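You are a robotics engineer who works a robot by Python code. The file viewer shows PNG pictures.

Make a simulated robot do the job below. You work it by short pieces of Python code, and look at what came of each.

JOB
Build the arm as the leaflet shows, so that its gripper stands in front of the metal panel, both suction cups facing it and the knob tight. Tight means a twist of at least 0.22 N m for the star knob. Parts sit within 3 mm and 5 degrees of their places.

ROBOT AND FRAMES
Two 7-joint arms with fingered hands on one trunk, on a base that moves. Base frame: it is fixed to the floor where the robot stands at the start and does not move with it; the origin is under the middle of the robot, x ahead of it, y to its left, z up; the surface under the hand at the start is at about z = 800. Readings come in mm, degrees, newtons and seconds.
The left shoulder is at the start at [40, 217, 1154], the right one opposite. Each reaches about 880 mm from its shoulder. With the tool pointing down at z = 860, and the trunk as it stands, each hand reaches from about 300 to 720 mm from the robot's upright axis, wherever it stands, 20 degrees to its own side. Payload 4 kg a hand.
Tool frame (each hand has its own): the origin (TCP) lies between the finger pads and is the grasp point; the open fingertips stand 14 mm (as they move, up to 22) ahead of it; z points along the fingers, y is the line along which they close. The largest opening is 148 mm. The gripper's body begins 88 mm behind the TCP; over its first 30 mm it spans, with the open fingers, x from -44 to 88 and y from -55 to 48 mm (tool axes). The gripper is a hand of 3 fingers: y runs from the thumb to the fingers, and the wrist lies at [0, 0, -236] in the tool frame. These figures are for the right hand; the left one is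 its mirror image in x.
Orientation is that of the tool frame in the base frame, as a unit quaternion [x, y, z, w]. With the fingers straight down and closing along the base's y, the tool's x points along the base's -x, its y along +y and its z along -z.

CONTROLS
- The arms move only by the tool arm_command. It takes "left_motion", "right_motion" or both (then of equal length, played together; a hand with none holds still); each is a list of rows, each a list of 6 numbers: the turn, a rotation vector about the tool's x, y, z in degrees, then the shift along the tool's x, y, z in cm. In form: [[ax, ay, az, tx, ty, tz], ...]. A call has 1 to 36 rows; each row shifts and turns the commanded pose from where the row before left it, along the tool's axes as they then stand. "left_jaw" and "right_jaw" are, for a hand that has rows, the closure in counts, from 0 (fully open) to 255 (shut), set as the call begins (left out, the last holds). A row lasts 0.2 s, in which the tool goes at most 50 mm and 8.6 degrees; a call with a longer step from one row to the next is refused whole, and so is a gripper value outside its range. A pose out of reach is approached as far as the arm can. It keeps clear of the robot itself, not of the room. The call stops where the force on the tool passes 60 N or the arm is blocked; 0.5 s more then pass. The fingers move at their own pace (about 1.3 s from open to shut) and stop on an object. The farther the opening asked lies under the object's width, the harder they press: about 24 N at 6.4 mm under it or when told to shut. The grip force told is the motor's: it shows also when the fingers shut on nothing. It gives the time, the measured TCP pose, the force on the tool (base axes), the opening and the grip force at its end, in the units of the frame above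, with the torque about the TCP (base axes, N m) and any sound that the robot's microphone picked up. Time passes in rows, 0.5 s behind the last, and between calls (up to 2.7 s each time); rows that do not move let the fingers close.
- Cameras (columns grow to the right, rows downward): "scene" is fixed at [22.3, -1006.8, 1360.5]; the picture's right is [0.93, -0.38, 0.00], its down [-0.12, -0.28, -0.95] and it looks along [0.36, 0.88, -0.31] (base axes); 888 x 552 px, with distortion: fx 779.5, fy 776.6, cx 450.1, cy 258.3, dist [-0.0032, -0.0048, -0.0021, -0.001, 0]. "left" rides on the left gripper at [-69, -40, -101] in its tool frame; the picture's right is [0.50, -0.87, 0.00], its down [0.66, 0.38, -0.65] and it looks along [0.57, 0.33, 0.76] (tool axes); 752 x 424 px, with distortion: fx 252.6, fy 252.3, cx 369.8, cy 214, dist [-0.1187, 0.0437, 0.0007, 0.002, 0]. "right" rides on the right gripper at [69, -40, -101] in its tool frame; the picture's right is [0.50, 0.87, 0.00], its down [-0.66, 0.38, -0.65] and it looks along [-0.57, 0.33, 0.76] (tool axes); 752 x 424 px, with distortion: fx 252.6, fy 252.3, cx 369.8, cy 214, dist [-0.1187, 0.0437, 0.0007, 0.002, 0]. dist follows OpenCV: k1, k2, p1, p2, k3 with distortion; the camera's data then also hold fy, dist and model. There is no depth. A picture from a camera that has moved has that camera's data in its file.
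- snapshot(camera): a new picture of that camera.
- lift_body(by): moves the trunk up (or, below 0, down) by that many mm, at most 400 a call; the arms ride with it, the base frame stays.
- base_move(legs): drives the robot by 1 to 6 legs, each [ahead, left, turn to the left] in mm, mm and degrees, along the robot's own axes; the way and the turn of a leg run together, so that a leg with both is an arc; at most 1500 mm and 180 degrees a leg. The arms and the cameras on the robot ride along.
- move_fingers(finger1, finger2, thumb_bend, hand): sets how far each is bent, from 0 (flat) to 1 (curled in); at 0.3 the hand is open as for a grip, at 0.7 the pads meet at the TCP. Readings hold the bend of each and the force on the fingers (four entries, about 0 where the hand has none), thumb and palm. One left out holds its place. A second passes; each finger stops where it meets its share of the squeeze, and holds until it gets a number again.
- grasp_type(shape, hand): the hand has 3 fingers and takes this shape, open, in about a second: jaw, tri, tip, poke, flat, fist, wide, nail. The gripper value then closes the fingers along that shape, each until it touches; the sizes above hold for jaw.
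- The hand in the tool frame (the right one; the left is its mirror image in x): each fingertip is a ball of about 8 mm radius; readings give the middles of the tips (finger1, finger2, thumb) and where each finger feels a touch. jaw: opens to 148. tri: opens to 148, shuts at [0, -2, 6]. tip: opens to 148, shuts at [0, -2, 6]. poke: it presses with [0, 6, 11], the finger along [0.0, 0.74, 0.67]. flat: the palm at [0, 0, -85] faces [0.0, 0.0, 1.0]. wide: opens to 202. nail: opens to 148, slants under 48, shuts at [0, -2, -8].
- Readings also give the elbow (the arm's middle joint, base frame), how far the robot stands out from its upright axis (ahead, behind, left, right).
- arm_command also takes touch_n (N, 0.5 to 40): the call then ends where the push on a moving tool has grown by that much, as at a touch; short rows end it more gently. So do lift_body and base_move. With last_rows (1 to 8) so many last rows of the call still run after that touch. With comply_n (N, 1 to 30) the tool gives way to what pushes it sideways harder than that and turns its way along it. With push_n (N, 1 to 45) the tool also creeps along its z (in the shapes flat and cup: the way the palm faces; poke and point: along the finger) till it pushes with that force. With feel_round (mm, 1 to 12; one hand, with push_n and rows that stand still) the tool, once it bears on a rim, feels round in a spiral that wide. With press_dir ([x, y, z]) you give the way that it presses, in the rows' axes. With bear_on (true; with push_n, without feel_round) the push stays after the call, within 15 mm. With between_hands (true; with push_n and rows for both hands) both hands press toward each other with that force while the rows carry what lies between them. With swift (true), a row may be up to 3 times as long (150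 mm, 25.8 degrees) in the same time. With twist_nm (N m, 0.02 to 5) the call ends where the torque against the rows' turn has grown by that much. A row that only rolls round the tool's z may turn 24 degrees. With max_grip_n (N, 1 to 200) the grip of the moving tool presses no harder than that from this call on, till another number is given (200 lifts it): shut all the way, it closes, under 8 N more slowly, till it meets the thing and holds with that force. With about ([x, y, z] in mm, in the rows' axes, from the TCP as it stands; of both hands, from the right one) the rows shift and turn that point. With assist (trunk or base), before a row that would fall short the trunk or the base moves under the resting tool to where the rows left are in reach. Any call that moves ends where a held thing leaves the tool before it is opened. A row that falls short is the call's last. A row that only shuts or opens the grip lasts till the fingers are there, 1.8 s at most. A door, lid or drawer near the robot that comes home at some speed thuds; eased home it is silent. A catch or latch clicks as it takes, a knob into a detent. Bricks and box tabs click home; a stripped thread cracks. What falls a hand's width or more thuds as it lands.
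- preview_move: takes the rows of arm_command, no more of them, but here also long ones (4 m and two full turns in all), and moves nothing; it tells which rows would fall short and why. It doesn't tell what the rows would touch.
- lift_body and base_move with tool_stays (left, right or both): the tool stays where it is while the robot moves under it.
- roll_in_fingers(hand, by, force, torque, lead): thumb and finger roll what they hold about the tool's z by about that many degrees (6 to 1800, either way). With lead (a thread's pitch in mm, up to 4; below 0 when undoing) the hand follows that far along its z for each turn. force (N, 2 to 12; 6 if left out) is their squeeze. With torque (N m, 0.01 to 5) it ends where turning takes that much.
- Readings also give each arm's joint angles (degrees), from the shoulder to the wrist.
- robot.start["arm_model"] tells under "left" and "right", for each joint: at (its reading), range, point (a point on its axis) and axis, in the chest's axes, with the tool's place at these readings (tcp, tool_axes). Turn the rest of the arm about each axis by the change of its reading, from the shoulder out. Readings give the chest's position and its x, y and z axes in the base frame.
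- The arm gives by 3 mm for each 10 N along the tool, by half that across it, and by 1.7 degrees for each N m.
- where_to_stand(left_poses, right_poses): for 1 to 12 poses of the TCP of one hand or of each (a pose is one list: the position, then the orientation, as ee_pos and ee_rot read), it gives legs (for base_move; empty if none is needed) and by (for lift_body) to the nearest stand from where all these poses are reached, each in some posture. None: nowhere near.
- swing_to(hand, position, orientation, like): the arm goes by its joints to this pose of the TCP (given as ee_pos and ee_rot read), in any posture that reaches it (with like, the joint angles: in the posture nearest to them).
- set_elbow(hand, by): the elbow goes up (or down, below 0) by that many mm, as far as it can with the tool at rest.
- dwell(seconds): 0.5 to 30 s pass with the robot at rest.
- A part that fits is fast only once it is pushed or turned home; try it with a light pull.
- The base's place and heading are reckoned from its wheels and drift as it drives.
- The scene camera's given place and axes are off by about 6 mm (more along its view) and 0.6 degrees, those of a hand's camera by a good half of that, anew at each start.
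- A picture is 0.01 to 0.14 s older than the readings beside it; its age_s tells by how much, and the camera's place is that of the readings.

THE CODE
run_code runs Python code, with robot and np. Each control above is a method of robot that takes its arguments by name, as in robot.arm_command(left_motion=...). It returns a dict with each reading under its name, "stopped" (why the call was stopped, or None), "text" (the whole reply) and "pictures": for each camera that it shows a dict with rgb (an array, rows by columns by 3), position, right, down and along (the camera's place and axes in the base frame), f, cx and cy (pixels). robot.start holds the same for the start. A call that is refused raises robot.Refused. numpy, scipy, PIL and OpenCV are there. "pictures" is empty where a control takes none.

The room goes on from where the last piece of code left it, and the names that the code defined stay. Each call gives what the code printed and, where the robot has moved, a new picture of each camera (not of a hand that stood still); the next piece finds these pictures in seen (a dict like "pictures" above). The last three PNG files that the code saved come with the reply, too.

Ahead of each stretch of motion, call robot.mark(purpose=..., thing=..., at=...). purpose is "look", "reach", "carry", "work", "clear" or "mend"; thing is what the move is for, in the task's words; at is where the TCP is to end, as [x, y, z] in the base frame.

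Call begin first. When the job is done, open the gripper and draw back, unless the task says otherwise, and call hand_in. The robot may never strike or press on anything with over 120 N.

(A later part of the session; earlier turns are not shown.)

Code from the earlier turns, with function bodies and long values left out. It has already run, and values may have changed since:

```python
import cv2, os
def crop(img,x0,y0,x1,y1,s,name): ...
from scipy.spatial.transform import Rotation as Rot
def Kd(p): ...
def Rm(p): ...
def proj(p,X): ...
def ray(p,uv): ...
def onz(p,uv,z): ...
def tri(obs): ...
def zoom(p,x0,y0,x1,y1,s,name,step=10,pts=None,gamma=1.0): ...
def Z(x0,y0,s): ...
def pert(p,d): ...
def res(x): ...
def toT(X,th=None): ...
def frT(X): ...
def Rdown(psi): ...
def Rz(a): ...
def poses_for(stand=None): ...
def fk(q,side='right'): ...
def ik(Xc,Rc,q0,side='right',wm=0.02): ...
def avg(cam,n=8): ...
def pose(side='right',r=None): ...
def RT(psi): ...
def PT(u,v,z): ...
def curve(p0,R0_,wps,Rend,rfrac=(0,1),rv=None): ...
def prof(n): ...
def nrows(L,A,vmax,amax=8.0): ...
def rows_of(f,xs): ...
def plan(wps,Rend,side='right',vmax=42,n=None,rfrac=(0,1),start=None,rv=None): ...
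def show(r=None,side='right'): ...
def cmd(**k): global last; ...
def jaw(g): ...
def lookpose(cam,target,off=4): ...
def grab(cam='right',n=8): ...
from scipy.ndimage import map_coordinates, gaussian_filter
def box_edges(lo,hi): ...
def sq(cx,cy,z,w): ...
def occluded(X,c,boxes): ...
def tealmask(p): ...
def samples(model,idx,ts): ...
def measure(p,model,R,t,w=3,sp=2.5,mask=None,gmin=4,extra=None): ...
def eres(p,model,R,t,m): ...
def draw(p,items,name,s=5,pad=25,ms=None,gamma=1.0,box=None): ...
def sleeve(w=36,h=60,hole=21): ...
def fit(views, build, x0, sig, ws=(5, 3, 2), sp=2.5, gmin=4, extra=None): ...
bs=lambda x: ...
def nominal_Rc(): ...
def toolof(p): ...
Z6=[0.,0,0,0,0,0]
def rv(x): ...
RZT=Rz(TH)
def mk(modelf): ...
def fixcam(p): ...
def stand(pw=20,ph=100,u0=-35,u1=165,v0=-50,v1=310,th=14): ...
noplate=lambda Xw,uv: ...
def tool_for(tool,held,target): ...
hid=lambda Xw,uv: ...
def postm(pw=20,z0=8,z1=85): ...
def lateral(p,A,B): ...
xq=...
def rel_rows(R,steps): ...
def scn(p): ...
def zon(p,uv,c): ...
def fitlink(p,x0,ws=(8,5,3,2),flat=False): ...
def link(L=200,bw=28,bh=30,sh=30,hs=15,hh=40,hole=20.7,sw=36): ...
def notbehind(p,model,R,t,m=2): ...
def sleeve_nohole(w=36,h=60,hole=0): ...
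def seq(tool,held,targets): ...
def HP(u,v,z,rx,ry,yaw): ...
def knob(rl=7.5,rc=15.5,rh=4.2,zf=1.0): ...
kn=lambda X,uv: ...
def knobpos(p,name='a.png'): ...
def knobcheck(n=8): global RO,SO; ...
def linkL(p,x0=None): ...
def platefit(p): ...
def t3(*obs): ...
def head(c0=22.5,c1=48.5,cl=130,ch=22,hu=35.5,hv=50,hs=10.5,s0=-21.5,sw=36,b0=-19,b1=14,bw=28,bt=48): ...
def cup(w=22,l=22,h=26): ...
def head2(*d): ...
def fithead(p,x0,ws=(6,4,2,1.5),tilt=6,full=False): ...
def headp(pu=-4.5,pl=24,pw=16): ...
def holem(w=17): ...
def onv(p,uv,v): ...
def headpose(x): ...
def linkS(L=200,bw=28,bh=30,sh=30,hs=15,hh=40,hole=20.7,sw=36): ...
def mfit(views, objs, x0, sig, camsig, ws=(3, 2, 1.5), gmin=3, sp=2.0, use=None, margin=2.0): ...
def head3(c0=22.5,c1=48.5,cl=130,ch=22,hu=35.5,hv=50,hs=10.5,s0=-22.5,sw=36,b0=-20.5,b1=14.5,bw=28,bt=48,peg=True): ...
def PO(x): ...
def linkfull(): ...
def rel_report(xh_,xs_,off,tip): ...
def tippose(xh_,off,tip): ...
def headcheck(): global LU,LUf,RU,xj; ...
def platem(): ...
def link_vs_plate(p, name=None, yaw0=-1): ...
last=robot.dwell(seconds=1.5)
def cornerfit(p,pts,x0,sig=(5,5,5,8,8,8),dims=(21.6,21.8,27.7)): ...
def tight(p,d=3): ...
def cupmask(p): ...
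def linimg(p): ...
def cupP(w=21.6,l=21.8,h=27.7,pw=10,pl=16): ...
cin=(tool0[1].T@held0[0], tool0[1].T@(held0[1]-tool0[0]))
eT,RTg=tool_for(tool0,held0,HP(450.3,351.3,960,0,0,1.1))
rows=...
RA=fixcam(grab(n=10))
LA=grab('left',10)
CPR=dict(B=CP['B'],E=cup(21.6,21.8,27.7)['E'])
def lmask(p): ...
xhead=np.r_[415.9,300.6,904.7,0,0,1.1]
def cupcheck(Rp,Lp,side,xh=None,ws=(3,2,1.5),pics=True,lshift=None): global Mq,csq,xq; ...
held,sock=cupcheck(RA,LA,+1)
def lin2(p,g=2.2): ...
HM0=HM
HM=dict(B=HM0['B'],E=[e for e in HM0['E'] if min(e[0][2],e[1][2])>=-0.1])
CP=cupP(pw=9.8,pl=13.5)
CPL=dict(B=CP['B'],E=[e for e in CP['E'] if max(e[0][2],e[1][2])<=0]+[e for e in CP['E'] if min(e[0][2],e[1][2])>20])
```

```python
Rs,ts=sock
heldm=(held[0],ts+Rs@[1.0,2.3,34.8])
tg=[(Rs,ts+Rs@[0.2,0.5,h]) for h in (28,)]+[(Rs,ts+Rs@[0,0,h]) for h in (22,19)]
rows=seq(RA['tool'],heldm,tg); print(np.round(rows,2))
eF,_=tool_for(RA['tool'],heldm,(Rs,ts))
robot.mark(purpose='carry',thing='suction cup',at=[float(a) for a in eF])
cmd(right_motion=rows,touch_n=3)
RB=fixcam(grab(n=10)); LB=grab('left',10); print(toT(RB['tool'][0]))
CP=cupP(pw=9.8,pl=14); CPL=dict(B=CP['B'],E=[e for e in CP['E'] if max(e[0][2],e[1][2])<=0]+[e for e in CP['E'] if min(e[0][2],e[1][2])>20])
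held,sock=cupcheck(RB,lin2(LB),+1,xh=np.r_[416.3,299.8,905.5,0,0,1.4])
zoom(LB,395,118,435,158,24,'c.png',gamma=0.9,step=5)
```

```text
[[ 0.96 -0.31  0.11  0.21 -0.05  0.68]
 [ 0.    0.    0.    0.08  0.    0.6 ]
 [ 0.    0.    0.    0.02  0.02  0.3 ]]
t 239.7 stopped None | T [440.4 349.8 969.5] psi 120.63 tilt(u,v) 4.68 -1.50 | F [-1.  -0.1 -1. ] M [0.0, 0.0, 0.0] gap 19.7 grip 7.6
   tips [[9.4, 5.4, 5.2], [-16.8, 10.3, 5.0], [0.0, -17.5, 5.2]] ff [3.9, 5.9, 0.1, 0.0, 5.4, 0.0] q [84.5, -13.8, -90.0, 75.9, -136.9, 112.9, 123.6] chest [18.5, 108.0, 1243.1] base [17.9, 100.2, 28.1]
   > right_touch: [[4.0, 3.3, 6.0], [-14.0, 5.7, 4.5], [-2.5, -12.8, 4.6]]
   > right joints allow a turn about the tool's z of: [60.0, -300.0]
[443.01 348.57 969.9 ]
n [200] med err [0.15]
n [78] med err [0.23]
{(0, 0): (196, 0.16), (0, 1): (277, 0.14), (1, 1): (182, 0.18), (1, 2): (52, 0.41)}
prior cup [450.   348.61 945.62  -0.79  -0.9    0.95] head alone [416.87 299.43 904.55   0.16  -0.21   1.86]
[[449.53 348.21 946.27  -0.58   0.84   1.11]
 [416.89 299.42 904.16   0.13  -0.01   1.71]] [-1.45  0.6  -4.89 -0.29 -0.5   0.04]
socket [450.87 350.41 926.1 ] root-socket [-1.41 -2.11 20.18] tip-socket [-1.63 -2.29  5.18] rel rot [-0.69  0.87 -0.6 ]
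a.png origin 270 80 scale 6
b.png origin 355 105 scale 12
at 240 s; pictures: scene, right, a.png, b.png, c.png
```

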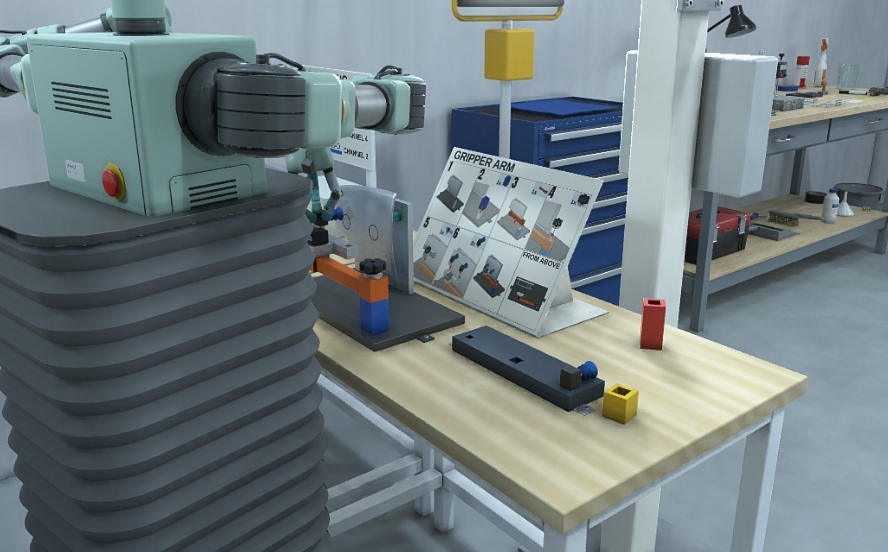

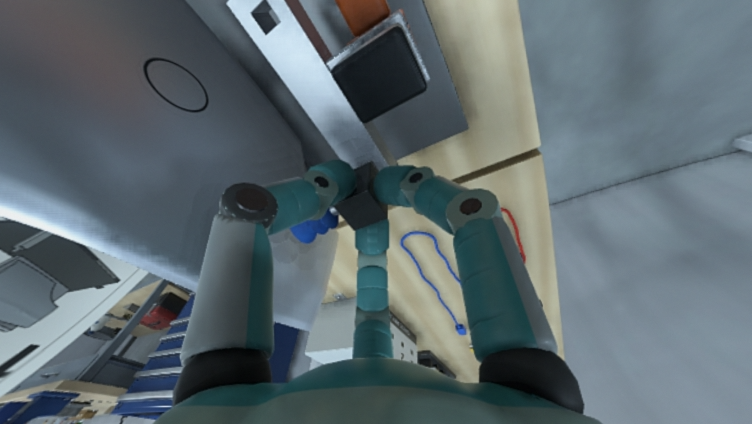

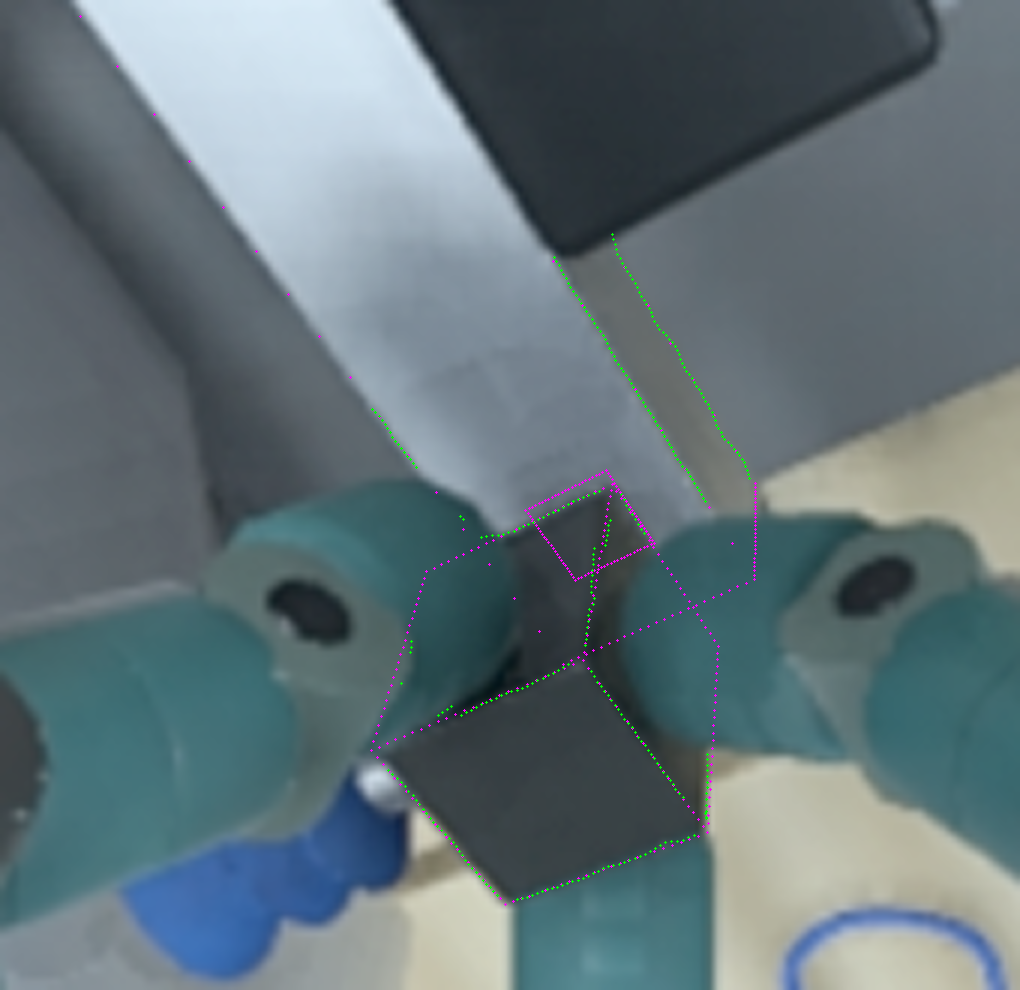

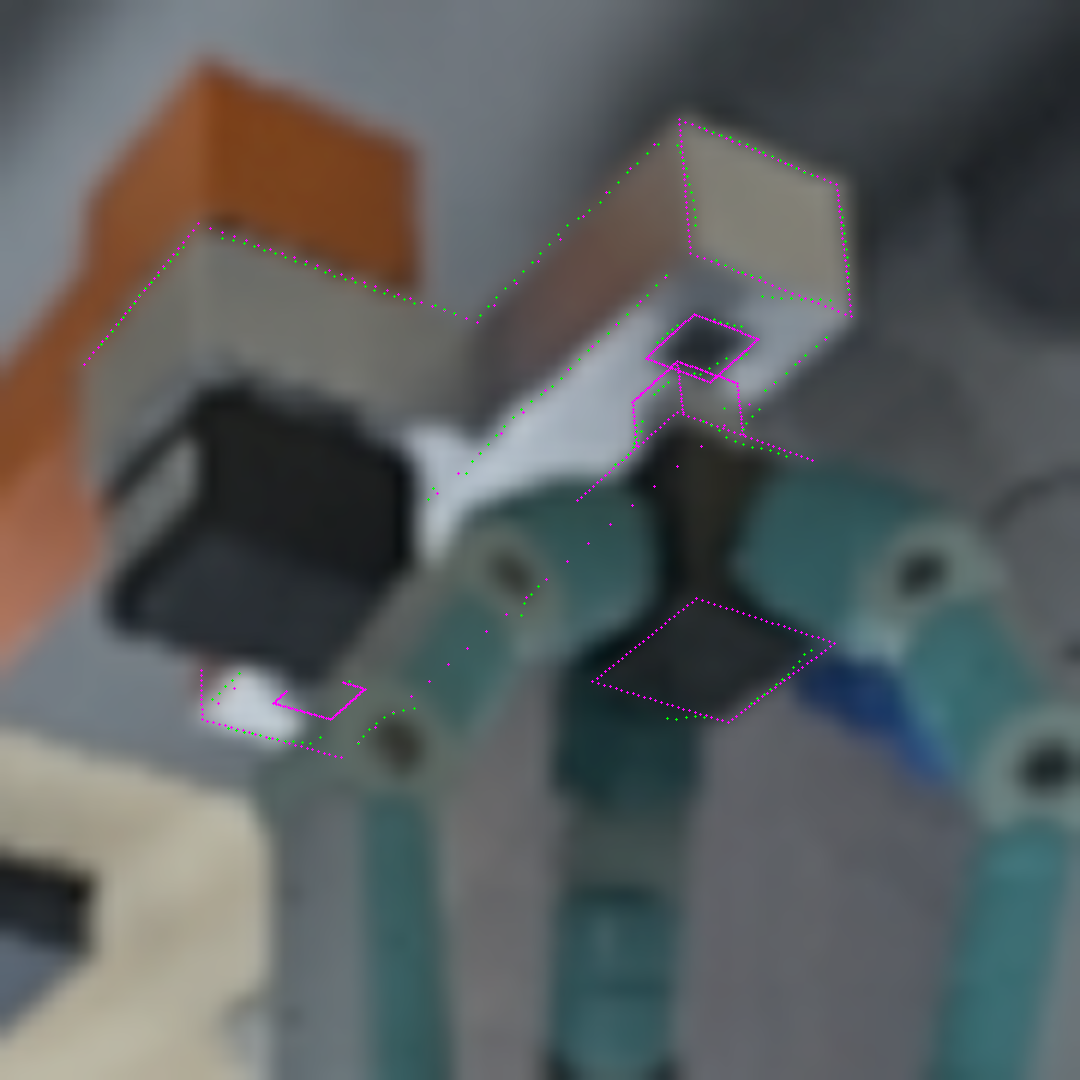

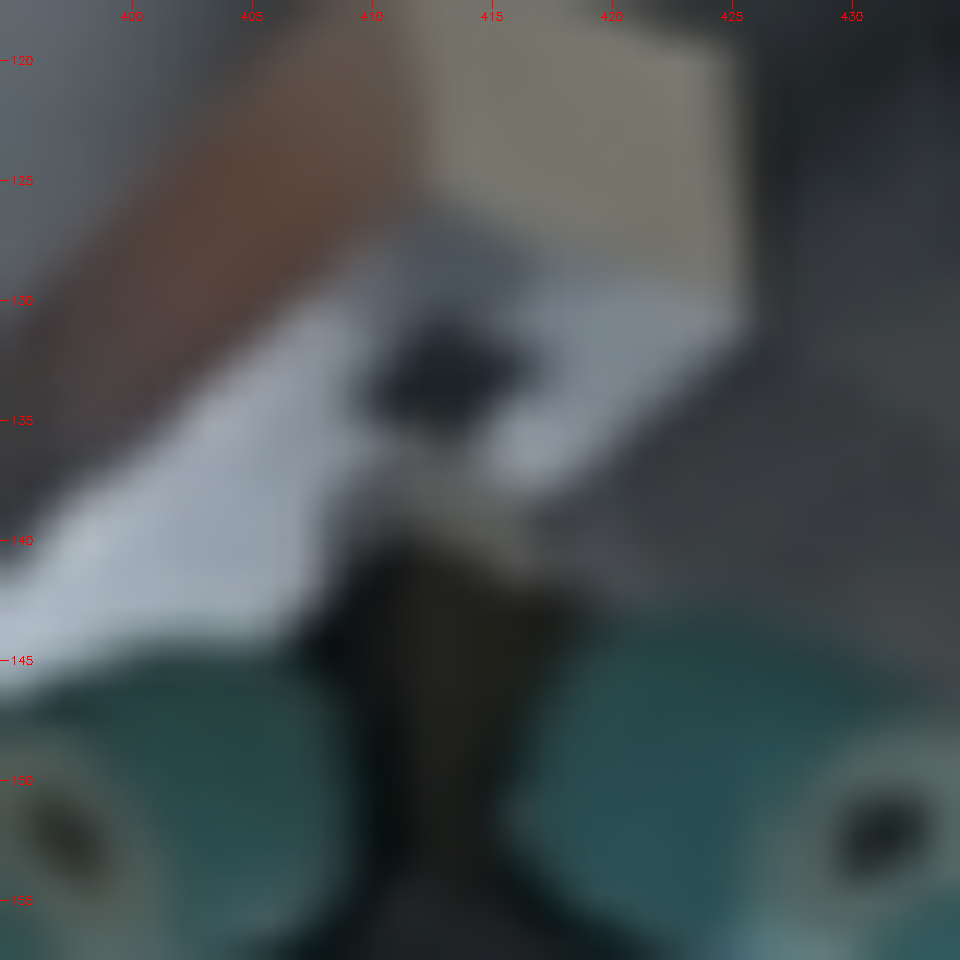

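```python
Rs,ts=sock
Rh=Rs@Rot.from_rotvec(np.radians([-0.6,0.3,-0.5])).as_matrix()
heldm=(Rh,ts+Rs@[-1.15,-2.0,19.9])
tg=[(Rs,ts+Rs@[0,0,h]) for h in (18.8,17.6,16.4,15,13.5,12,10,7.5,5,2.5,0.5,-1,-2.5)]
rows=seq(RB['tool'],heldm,tg)
eF,_=tool_for(RB['tool'],heldm,(Rs,ts)); print('expected end',toT(eF))
cmd(right_motion=rows,touch_n=3.5)
RC_=fixcam(grab(n=10)); LC=grab('left',10); print(toT(RC_['tool'][0]))
zoom(RC_,290,120,430,250,8,'a.png',gamma=0.7,step=20)
zoom(LC,385,108,445,168,16,'b.png',gamma=0.8,step=5)
```

```text
expected end [443.98 350.33 949.97]
t 242.2 stopped stopped in row 10 (right hand): the force on the tool changed by as much as was asked; the commanded pose now lies on the row's line, as far along as the tool got | T [440.7 351.2 958.3] psi 120.97 tilt(u,v) 5.28 -0.71 | F [ 0.5  0.7 -0.9] M [0.0, 0.0, -0.03] gap 20.5 grip 8.5
   tips [[9.4, 5.4, 5.2], [-16.8, 10.3, 5.0], [0.0, -17.5, 5.2]] ff [4.6, 8.0, 0.0, 0.0, 7.7, 0.1] q [83.2, -13.5, -90.5, 76.7, -138.1, 111.3, 124.6] chest [18.6, 108.1, 1243.1] base [17.9, 100.2, 28.1]
   > right_touch: [[4.6, 1.5, 5.2], [-14.1, 5.6, 5.1], [-2.9, -13.2, 4.6]]
   > right joints allow a turn about the tool's z of: [60.0, -300.0]
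   > stopped in row 10 (right hand): the force on the tool changed by as much as was asked; the commanded pose now lies on the row's line, as far along as the tool got
[441.63 350.2  958.54]
at 242 s; pictures: scene, right, a.png, b.png
```

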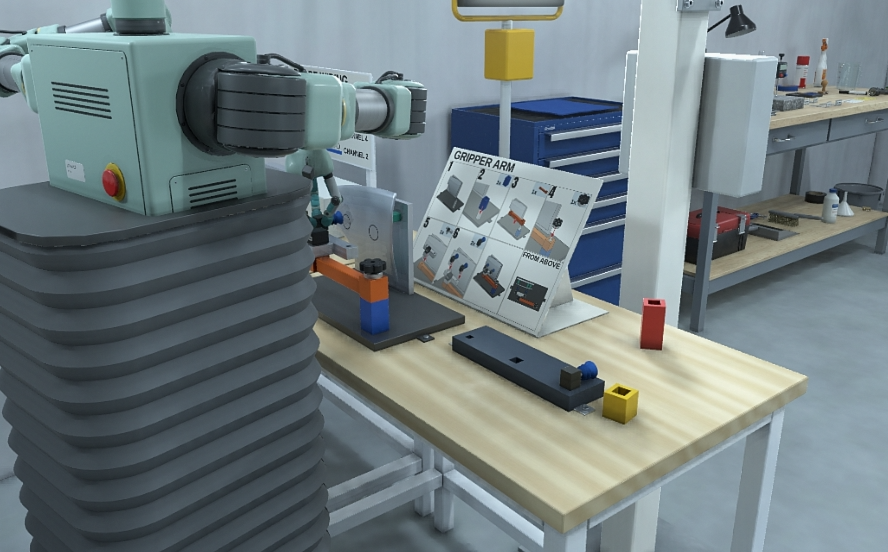

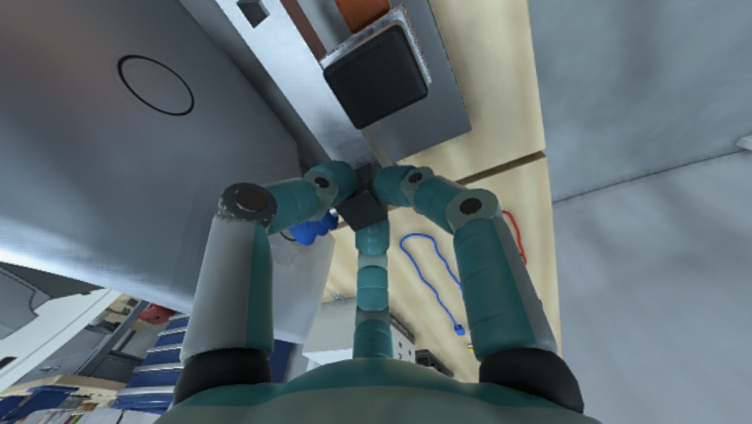

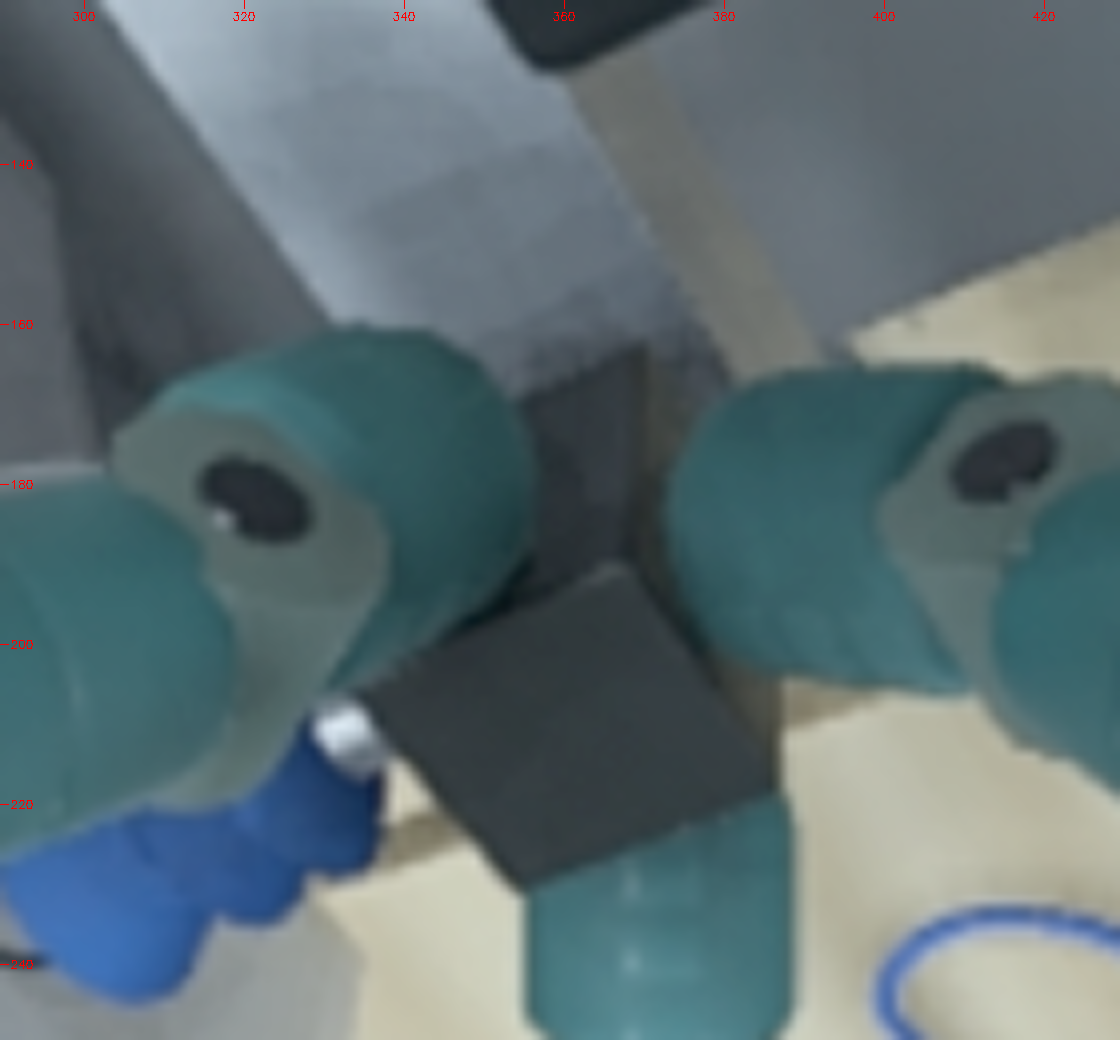

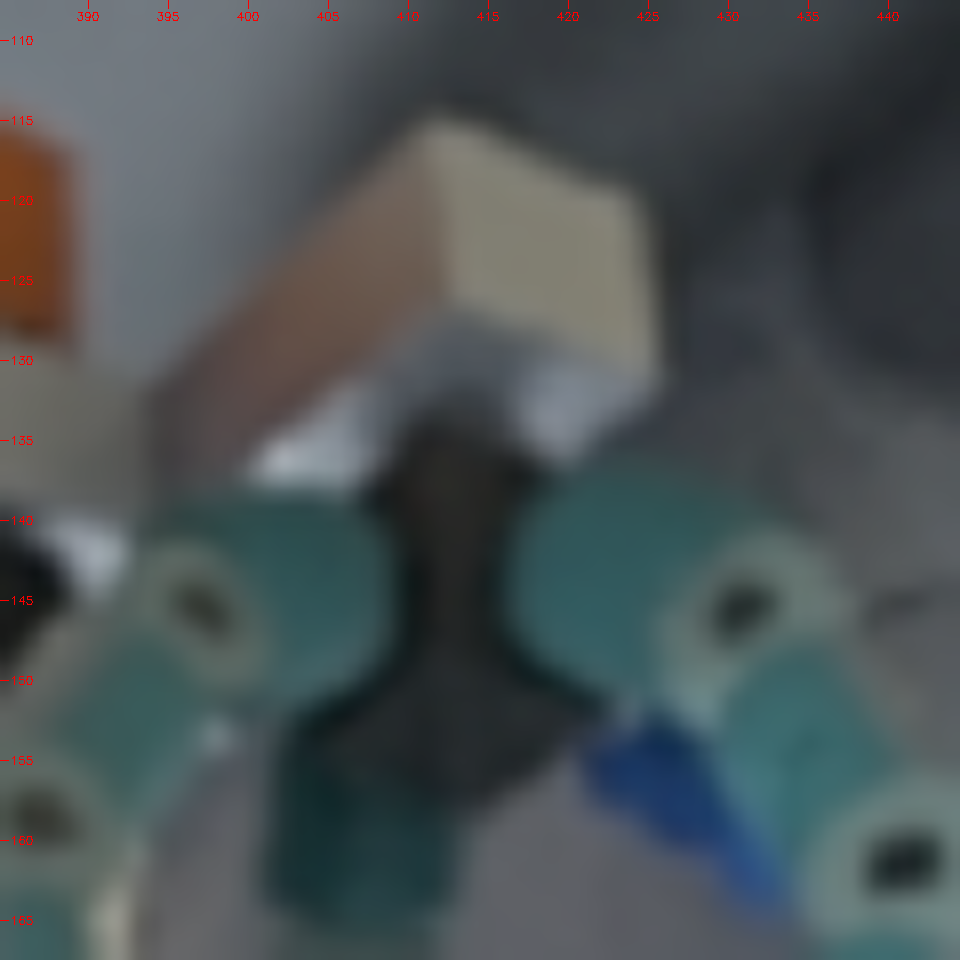

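```python
held,sock=cupcheck(RC_,lin2(LC),+1,xh=np.r_[416.5,299.6,905,0,0,1.4])
print(last['text'])
```

```text
n [119] med err [0.23]
n [45] med err [0.19]
{(0, 0): (203, 0.28), (0, 1): (277, 0.27), (1, 1): (156, 0.23), (1, 2): (37, 0.23)}
prior cup [448.89 350.64 934.34  -0.01  -1.55   1.57] head alone [415.87 299.04 903.72  -0.09   0.09   1.31]
[[449.3  350.91 935.     0.99  -1.6    1.58]
 [415.87 299.02 902.97   0.21   0.48   0.88]] [ 1.52 -1.07 -1.01  0.28 -0.1  -0.23]
socket [450.78 349.48 924.68] root-socket [-1.54  1.49 10.3 ] tip-socket [-1.    1.69 -4.69] rel rot [ 0.74 -2.09  0.71]
a.png origin 270 80 scale 6
b.png origin 355 105 scale 12
t: 242.2
left_ee_pos: [136.0, 564.6, 1127.7]
left_ee_rot: [0.961, -0.117, 0.201, 0.15]
left_force: [-0.4, 0.1, -0.1]
left_ft_torque: [-0.01, 0.01, 0.01]
left_finger_gap: 147.8
left_finger_force: 0.1
left_shape: jaw
left_bend: [0.3, 0.3, 0.3]
left_finger forces: [0.0, 0.1, 0.0, 0.1, 0.0, 0.0]
left_fingertips: [[-71.1, 40.8, 6.1], [70.5, 41.3, 6.4], [0.6, -81.7, 5.9]]
left_joint angles: [90.6, 92.9, -70.4, 126.2, -91.5, 99.4, 53.8]
left_elbow: [-213.7, 640.2, 1255.9]
right_ee_pos: [322.0, 462.5, 958.3]
right_ee_rot: [-0.404, 0.914, -0.012, 0.045]
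right_force: [0.3, 0.8, -0.9]
right_ft_torque: [0.0, 0.0, -0.03]
right_finger_gap: 20.5
right_finger_force: 8.5
right_shape: tip
right_bend: [0.69, 0.64, 0.64]
right_finger forces: [4.6, 8.0, 0.0, 0.0, 7.7, 0.1]
right_fingertips: [[9.4, 5.4, 5.2], [-16.8, 10.3, 5.0], [0.0, -17.5, 5.2]]
right_touch: [[4.6, 1.5, 5.2], [-14.1, 5.6, 5.1], [-2.9, -13.2, 4.6]]
right_joint angles: [83.2, -13.5, -90.5, 76.7, -138.1, 111.3, 124.6]
right_elbow: [405.0, 196.7, 1202.4]
right joints allow a turn about the tool's z of: [60.0, -300.0]
trunk travel left (down, up): [-414.0, 92.0]
robot x, y, heading: [17.9, 100.2, 28.1]
stands out: [484.0, 276.0, 654.0, 279.0]
chest position: [18.6, 108.1, 1243.1]
chest axes: [[0.8812, 0.4728, -0.0037], [-0.4728, 0.8812, -0.003], [0.0018, 0.0044, 1.0]]
stopped in row 10 (right hand): the force on the tool changed by as much as was asked; the commanded pose now lies on the row's line, as far along as the tool got
at 242 s; pictures: a.png, b.png
```

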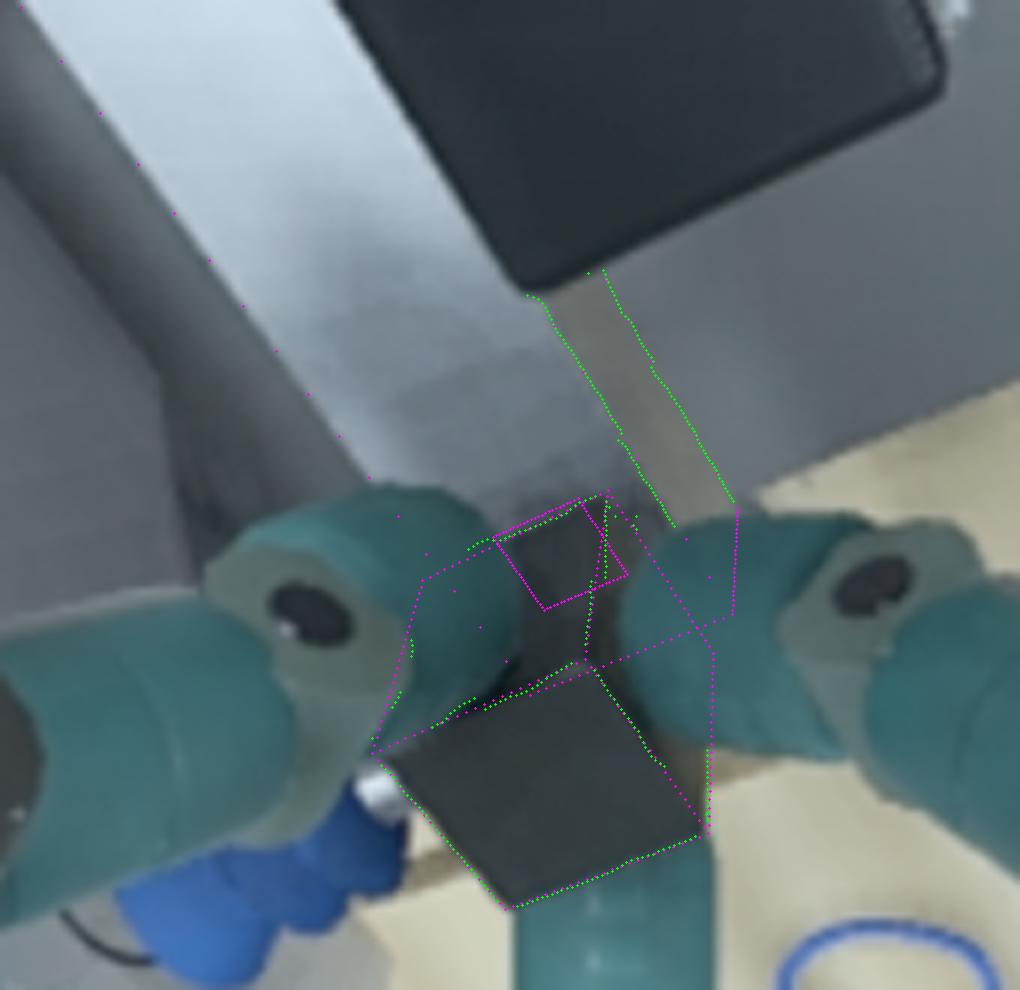

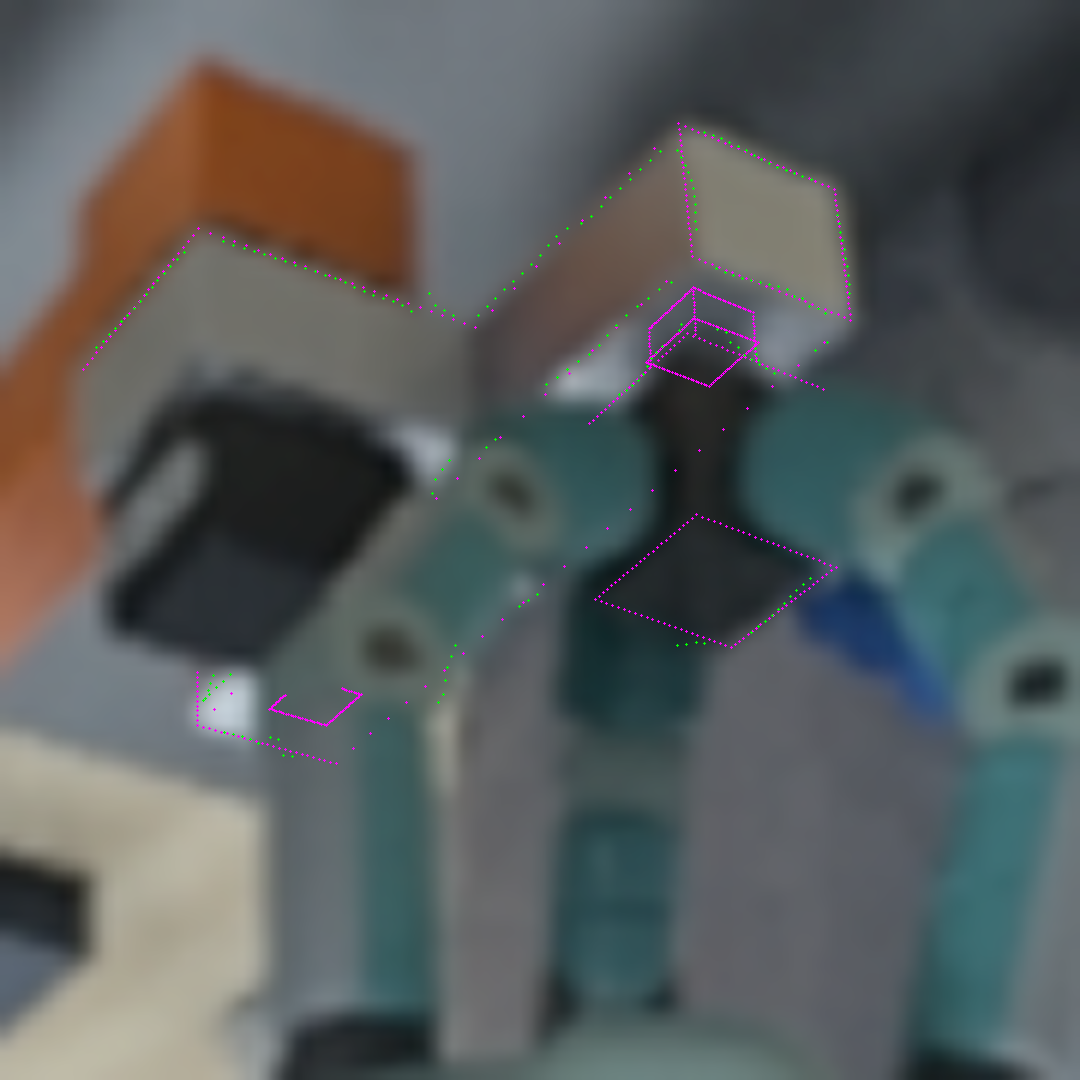

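```python
e,R=RC_['tool']
Rs=RZT@Rz(1.3); ts=PT(450.7,350.2,926.0)
Rh=Rs@Rot.from_rotvec(np.radians([0.2,-1.2,0.2])).as_matrix()
heldm=(Rh,ts+Rs@[-0.6,0.3,8.4])
tg=[(Rs,ts+Rs@[0,0,h]) for h in (7.4,6,4.5,3,1.5,0,-1.2,-2.4,-3.5)]
rows=seq(RC_['tool'],heldm,tg)
cmd(right_motion=rows,touch_n=7)
RD=fixcam(grab(n=10)); LD=grab('left',10); print(toT(RD['tool'][0]))
zoom(RD,290,120,430,250,8,'a.png',gamma=0.7,step=20)
zoom(LD,385,108,445,168,16,'b.png',gamma=0.8,step=5)
```

```text
t 244.2 stopped stopped in row 8 (right hand): the force on the tool changed by as much as was asked; the commanded pose now lies on the row's line, as far along as the tool got | T [442.6 349.2 955.6] psi 120.87 tilt(u,v) 3.92 -0.89 | F [0.1 1.6 1.3] M [-0.01, -0.01, -0.01] gap 21.1 grip 9.2
   tips [[8.3, 5.4, 5.4], [-17.0, 10.0, 3.9], [0.0, -17.5, 5.2]] ff [5.6, 9.5, 0.1, 0.1, 8.8, 0.1] q [82.6, -13.5, -90.3, 75.2, -137.1, 110.9, 123.3] chest [18.5, 108.1, 1243.1] base [17.9, 100.2, 28.1]
   > right_touch: [[3.4, 1.5, 4.8], [-14.4, 4.2, 4.6], [-2.8, -12.8, 5.4]]
   > right joints allow a turn about the tool's z of: [60.0, -300.0]
   > stopped in row 8 (right hand): the force on the tool changed by as much as was asked; the commanded pose now lies on the row's line, as far along as the tool got
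[443.63 350.07 953.55]
at 244 s; pictures: scene, right, a.png, b.png
```

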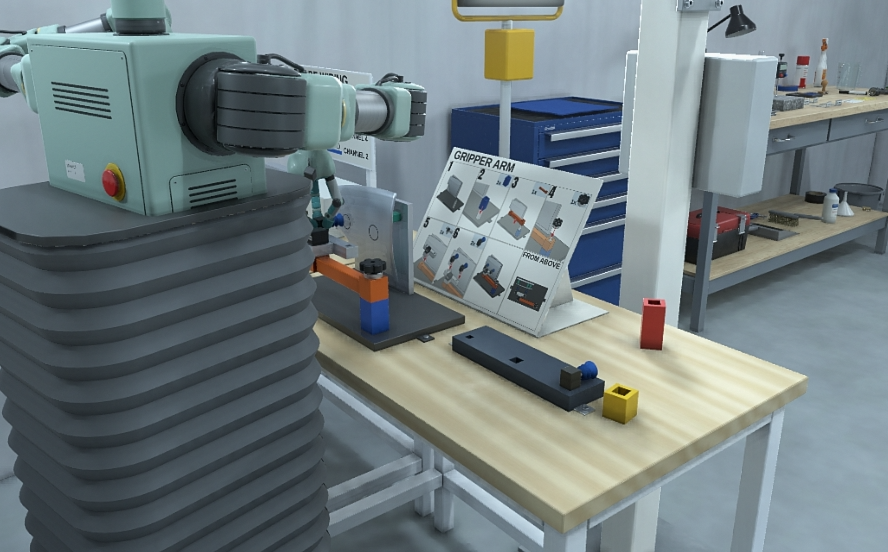

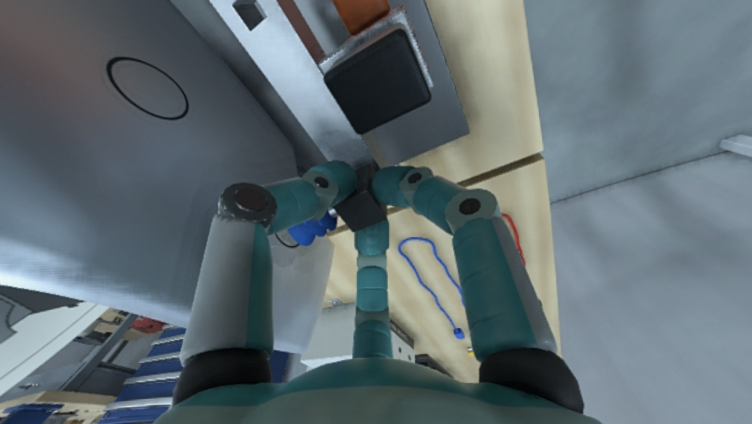

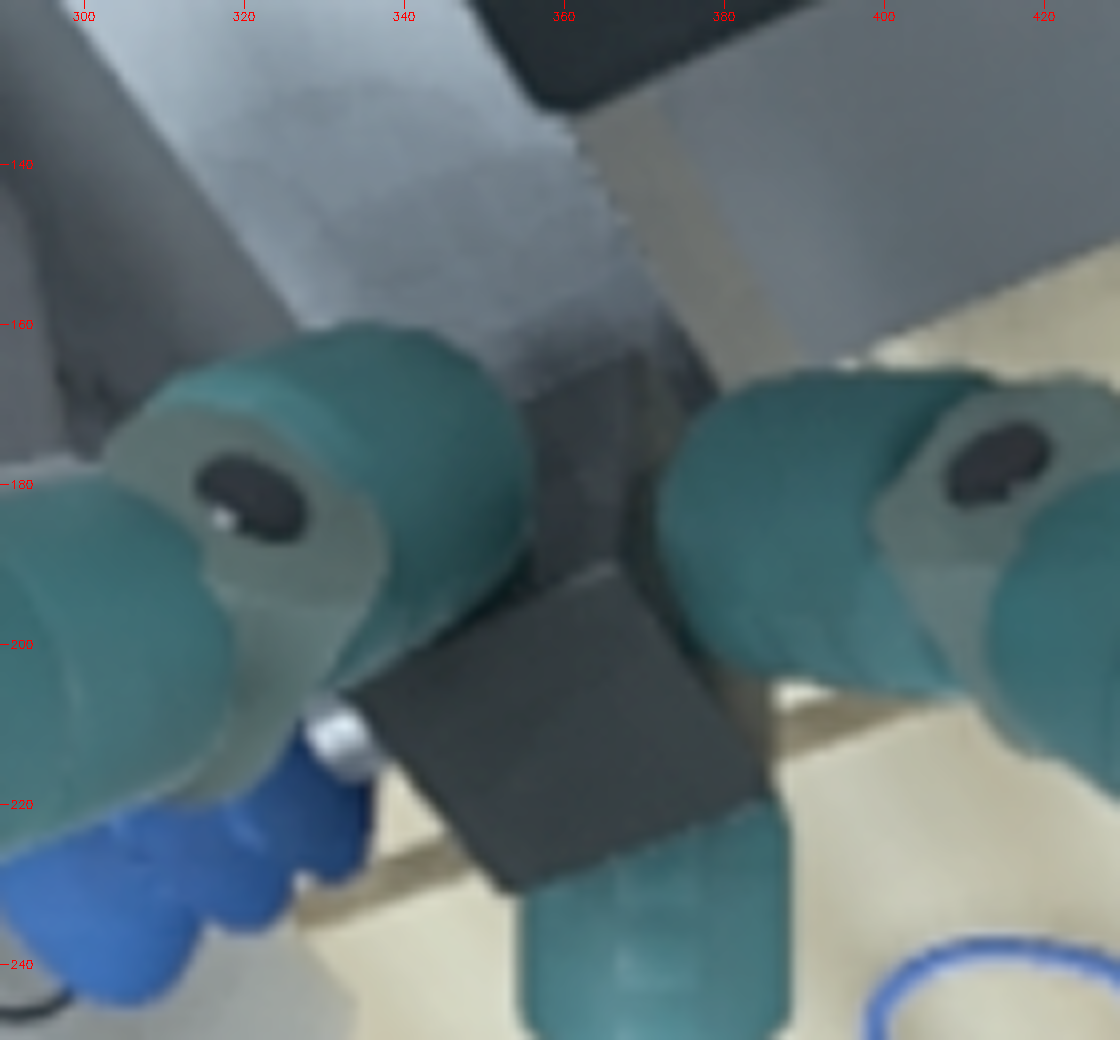

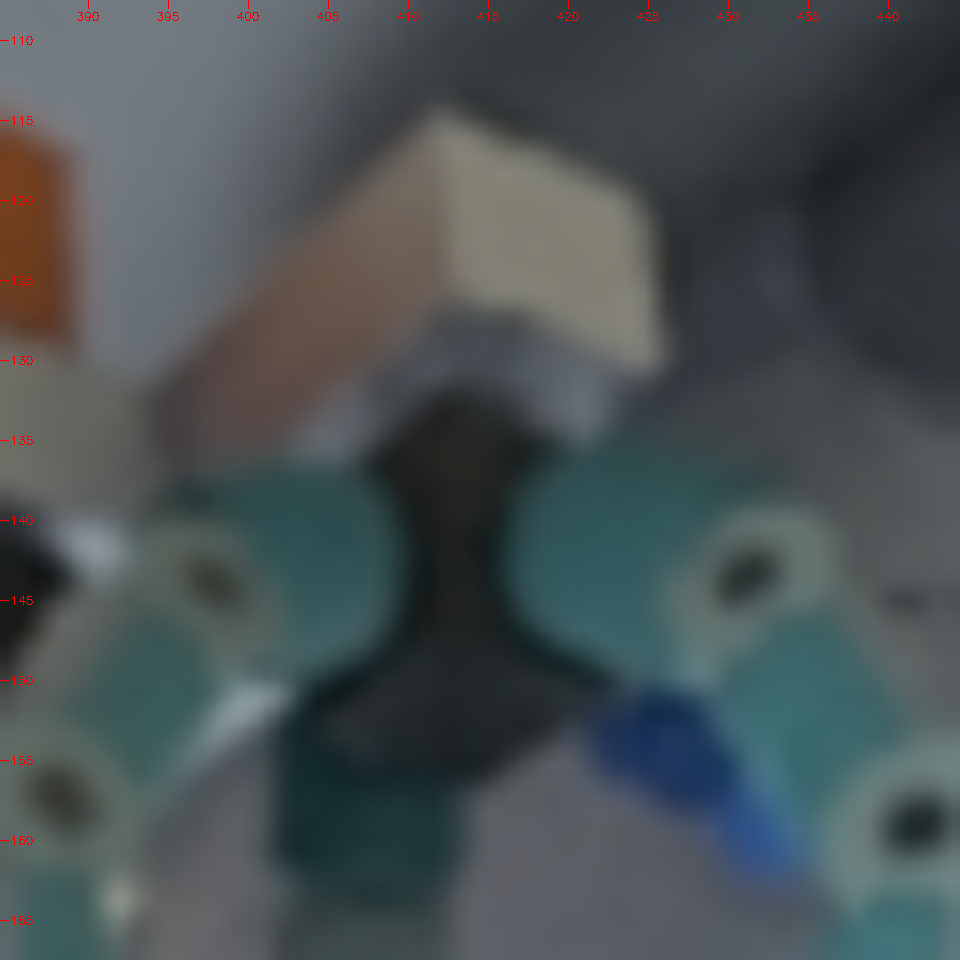

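```python
held,sock=cupcheck(RD,lin2(LD),+1,xh=np.r_[416.5,299.6,905,0,0,1.4],pics=False)
LDf=csq[1]
SD=scn(grab('scene',8))
zoom(SD,300,190,390,275,12,'a.png',gamma=0.8)
zoom(RD,240,190,360,280,9,'b.png',gamma=0.7)
zoom(LD,380,110,470,200,11,'c.png',gamma=0.8)
```

```text
n [77] med err [0.29]
n [36] med err [0.12]
{(0, 0): (172, 0.27), (0, 1): (274, 0.24), (1, 1): (164, 0.2), (1, 2): (33, 0.11)}
prior cup [450.25 350.46 929.17  -0.13  -0.02   1.56] head alone [416.15 299.31 905.28  -0.01   0.2    0.9 ]
[[452.   350.   931.86   2.5   -5.81  -3.64]
 [416.17 299.35 904.58  -0.11   1.36   0.67]] [ 0.97 -4.98 -1.2   0.59 -0.17  0.1 ]
socket [451.59 349.8  925.47] root-socket [0.26 0.18 6.4 ] tip-socket [ 2.14  0.84 -8.47] rel rot [ 2.8  -7.1  -4.27]
at 244 s; pictures: a.png, b.png, c.png
```

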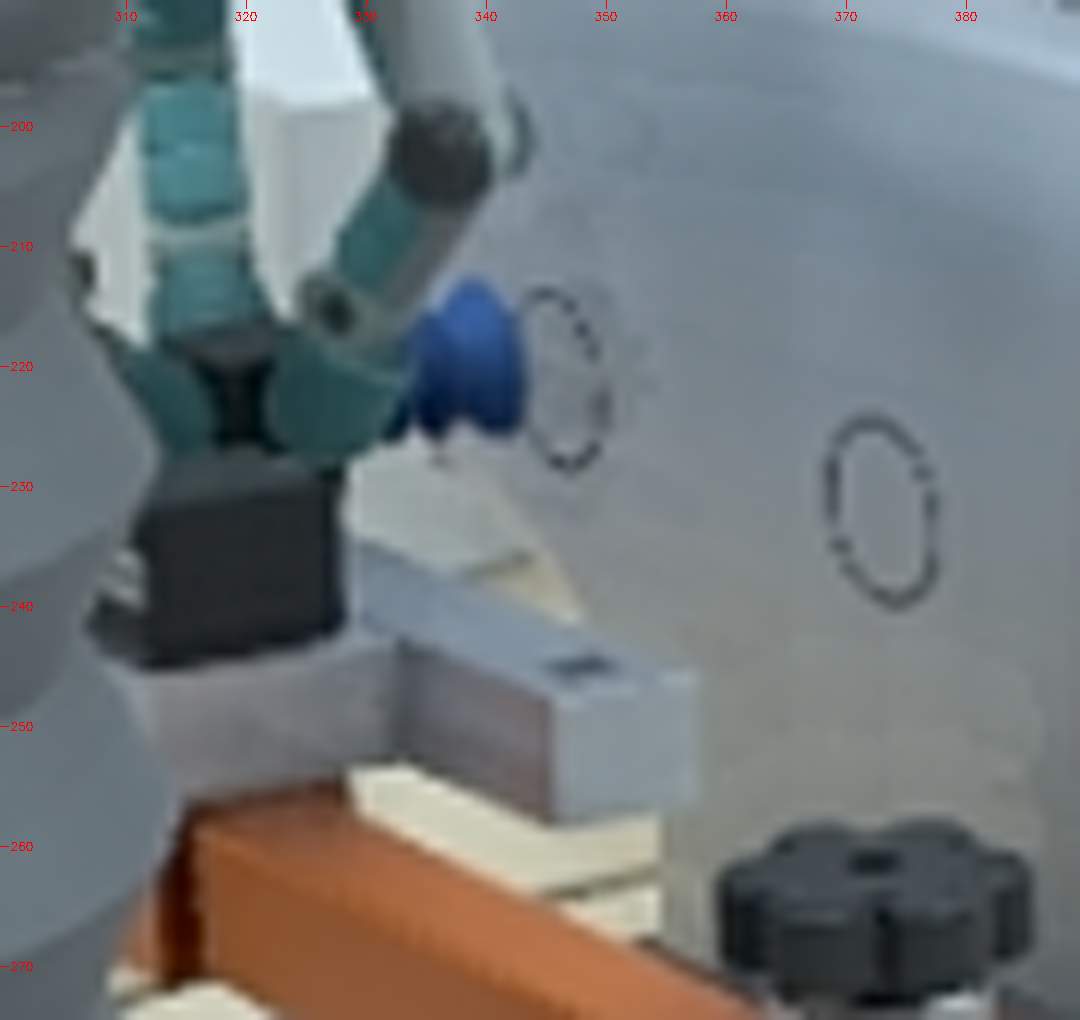

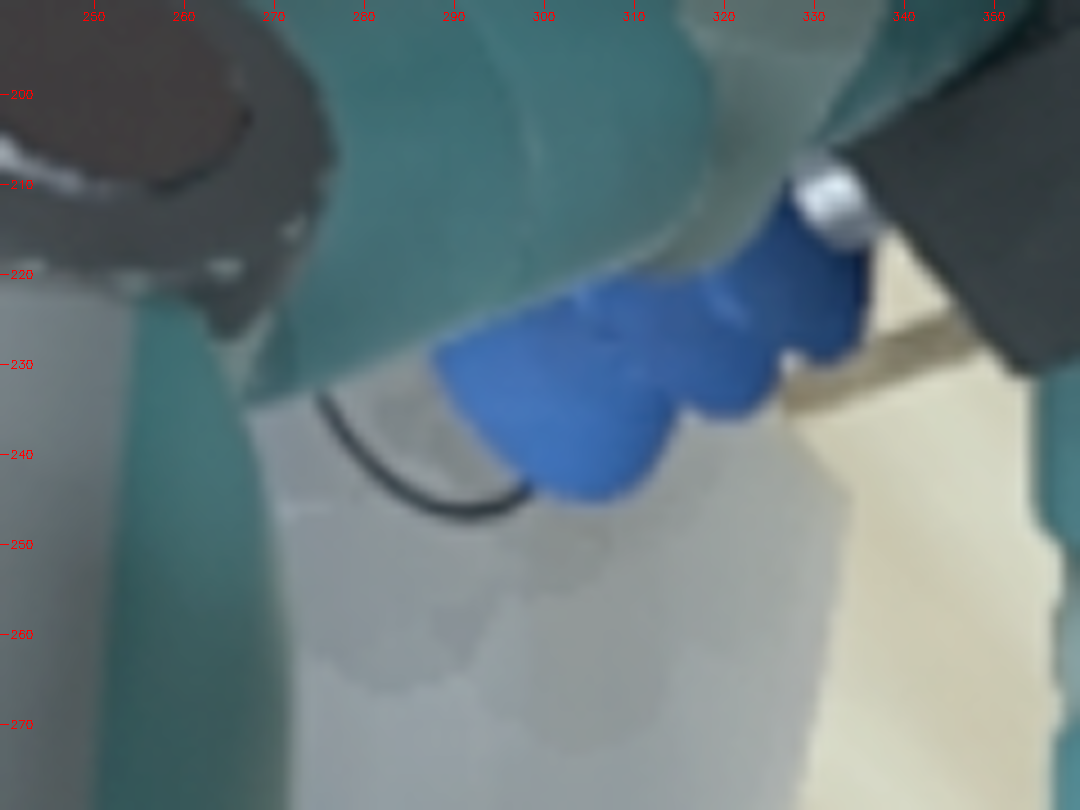

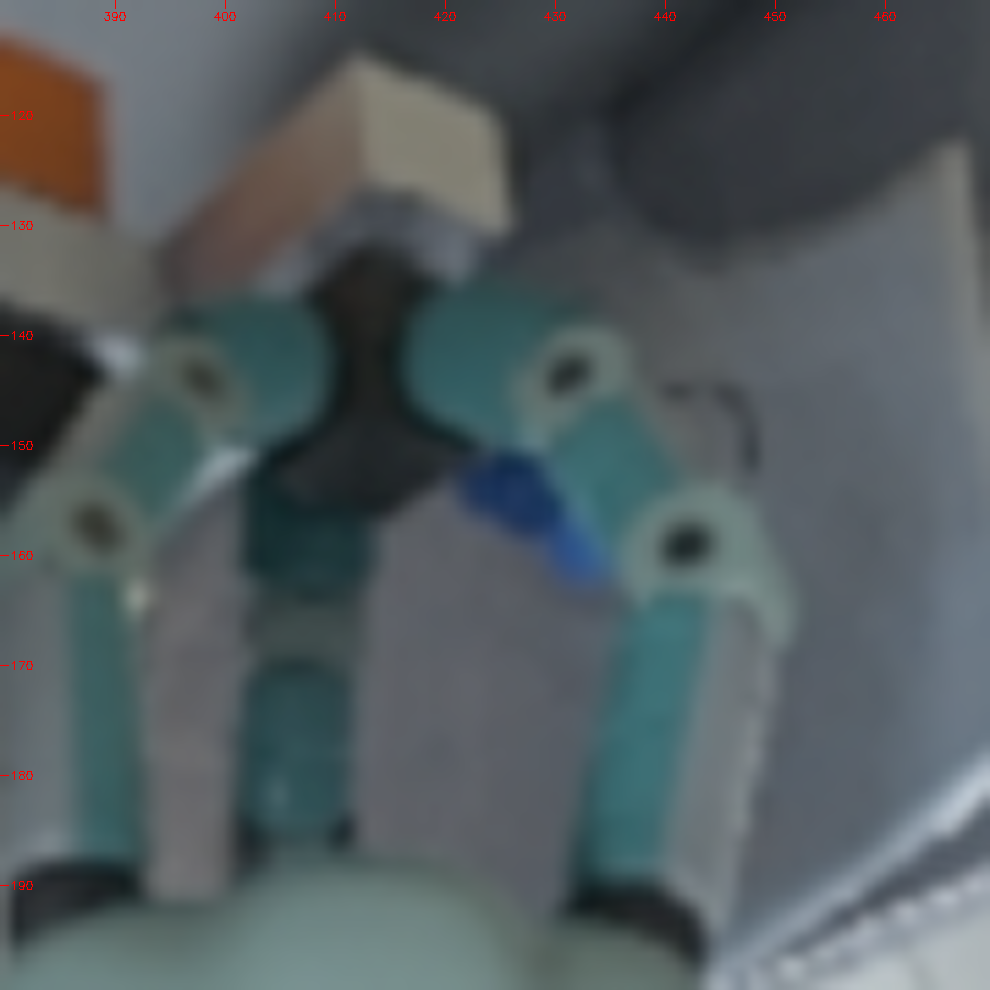

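```python
e,R=RD['tool']
robot.mark(purpose='work',thing='suction cup',at=[float(a) for a in e-[0,0,5]])
cmd(right_motion=[Z6]*7,right_jaw=255,max_grip_n=18,push_n=15,press_dir=[float(a) for a in R.T@[0,0,-1]])
RE=fixcam(grab(n=10)); LE=grab('left',10); SE=scn(grab('scene',8)); print(toT(RE['tool'][0]))
zoom(RE,290,120,430,250,8,'a.png',gamma=0.7,step=20)
zoom(LE,385,108,445,168,16,'b.png',gamma=0.8,step=5)
zoom(SE,300,190,390,275,12,'c.png',gamma=0.8)
```

```text
t 245.9 stopped None | T [442.9 350.2 950.3] psi 120.91 tilt(u,v) 4.14 -0.75 | F [ 0.5  1.5 13.4] M [0.01, -0.06, -0.03] gap 21.9 grip 18.3
   tips [[6.8, 4.4, 4.5], [-17.0, 10.0, 3.9], [-0.4, -17.0, 3.3]] ff [13.5, 17.5, 0.0, 0.1, 16.3, 0.1] q [82.1, -13.5, -90.5, 74.9, -137.5, 110.3, 123.4] chest [18.1, 108.1, 1242.5] base [17.8, 100.2, 28.1]
   > right_touch: [[3.7, 2.5, 3.0], [-14.0, 6.0, 4.6], [-2.6, -12.1, 4.4]]
   > right joints allow a turn about the tool's z of: [60.0, -300.0]
[442.03 352.03 950.22]
at 246 s; pictures: scene, right, a.png, b.png, c.png
```

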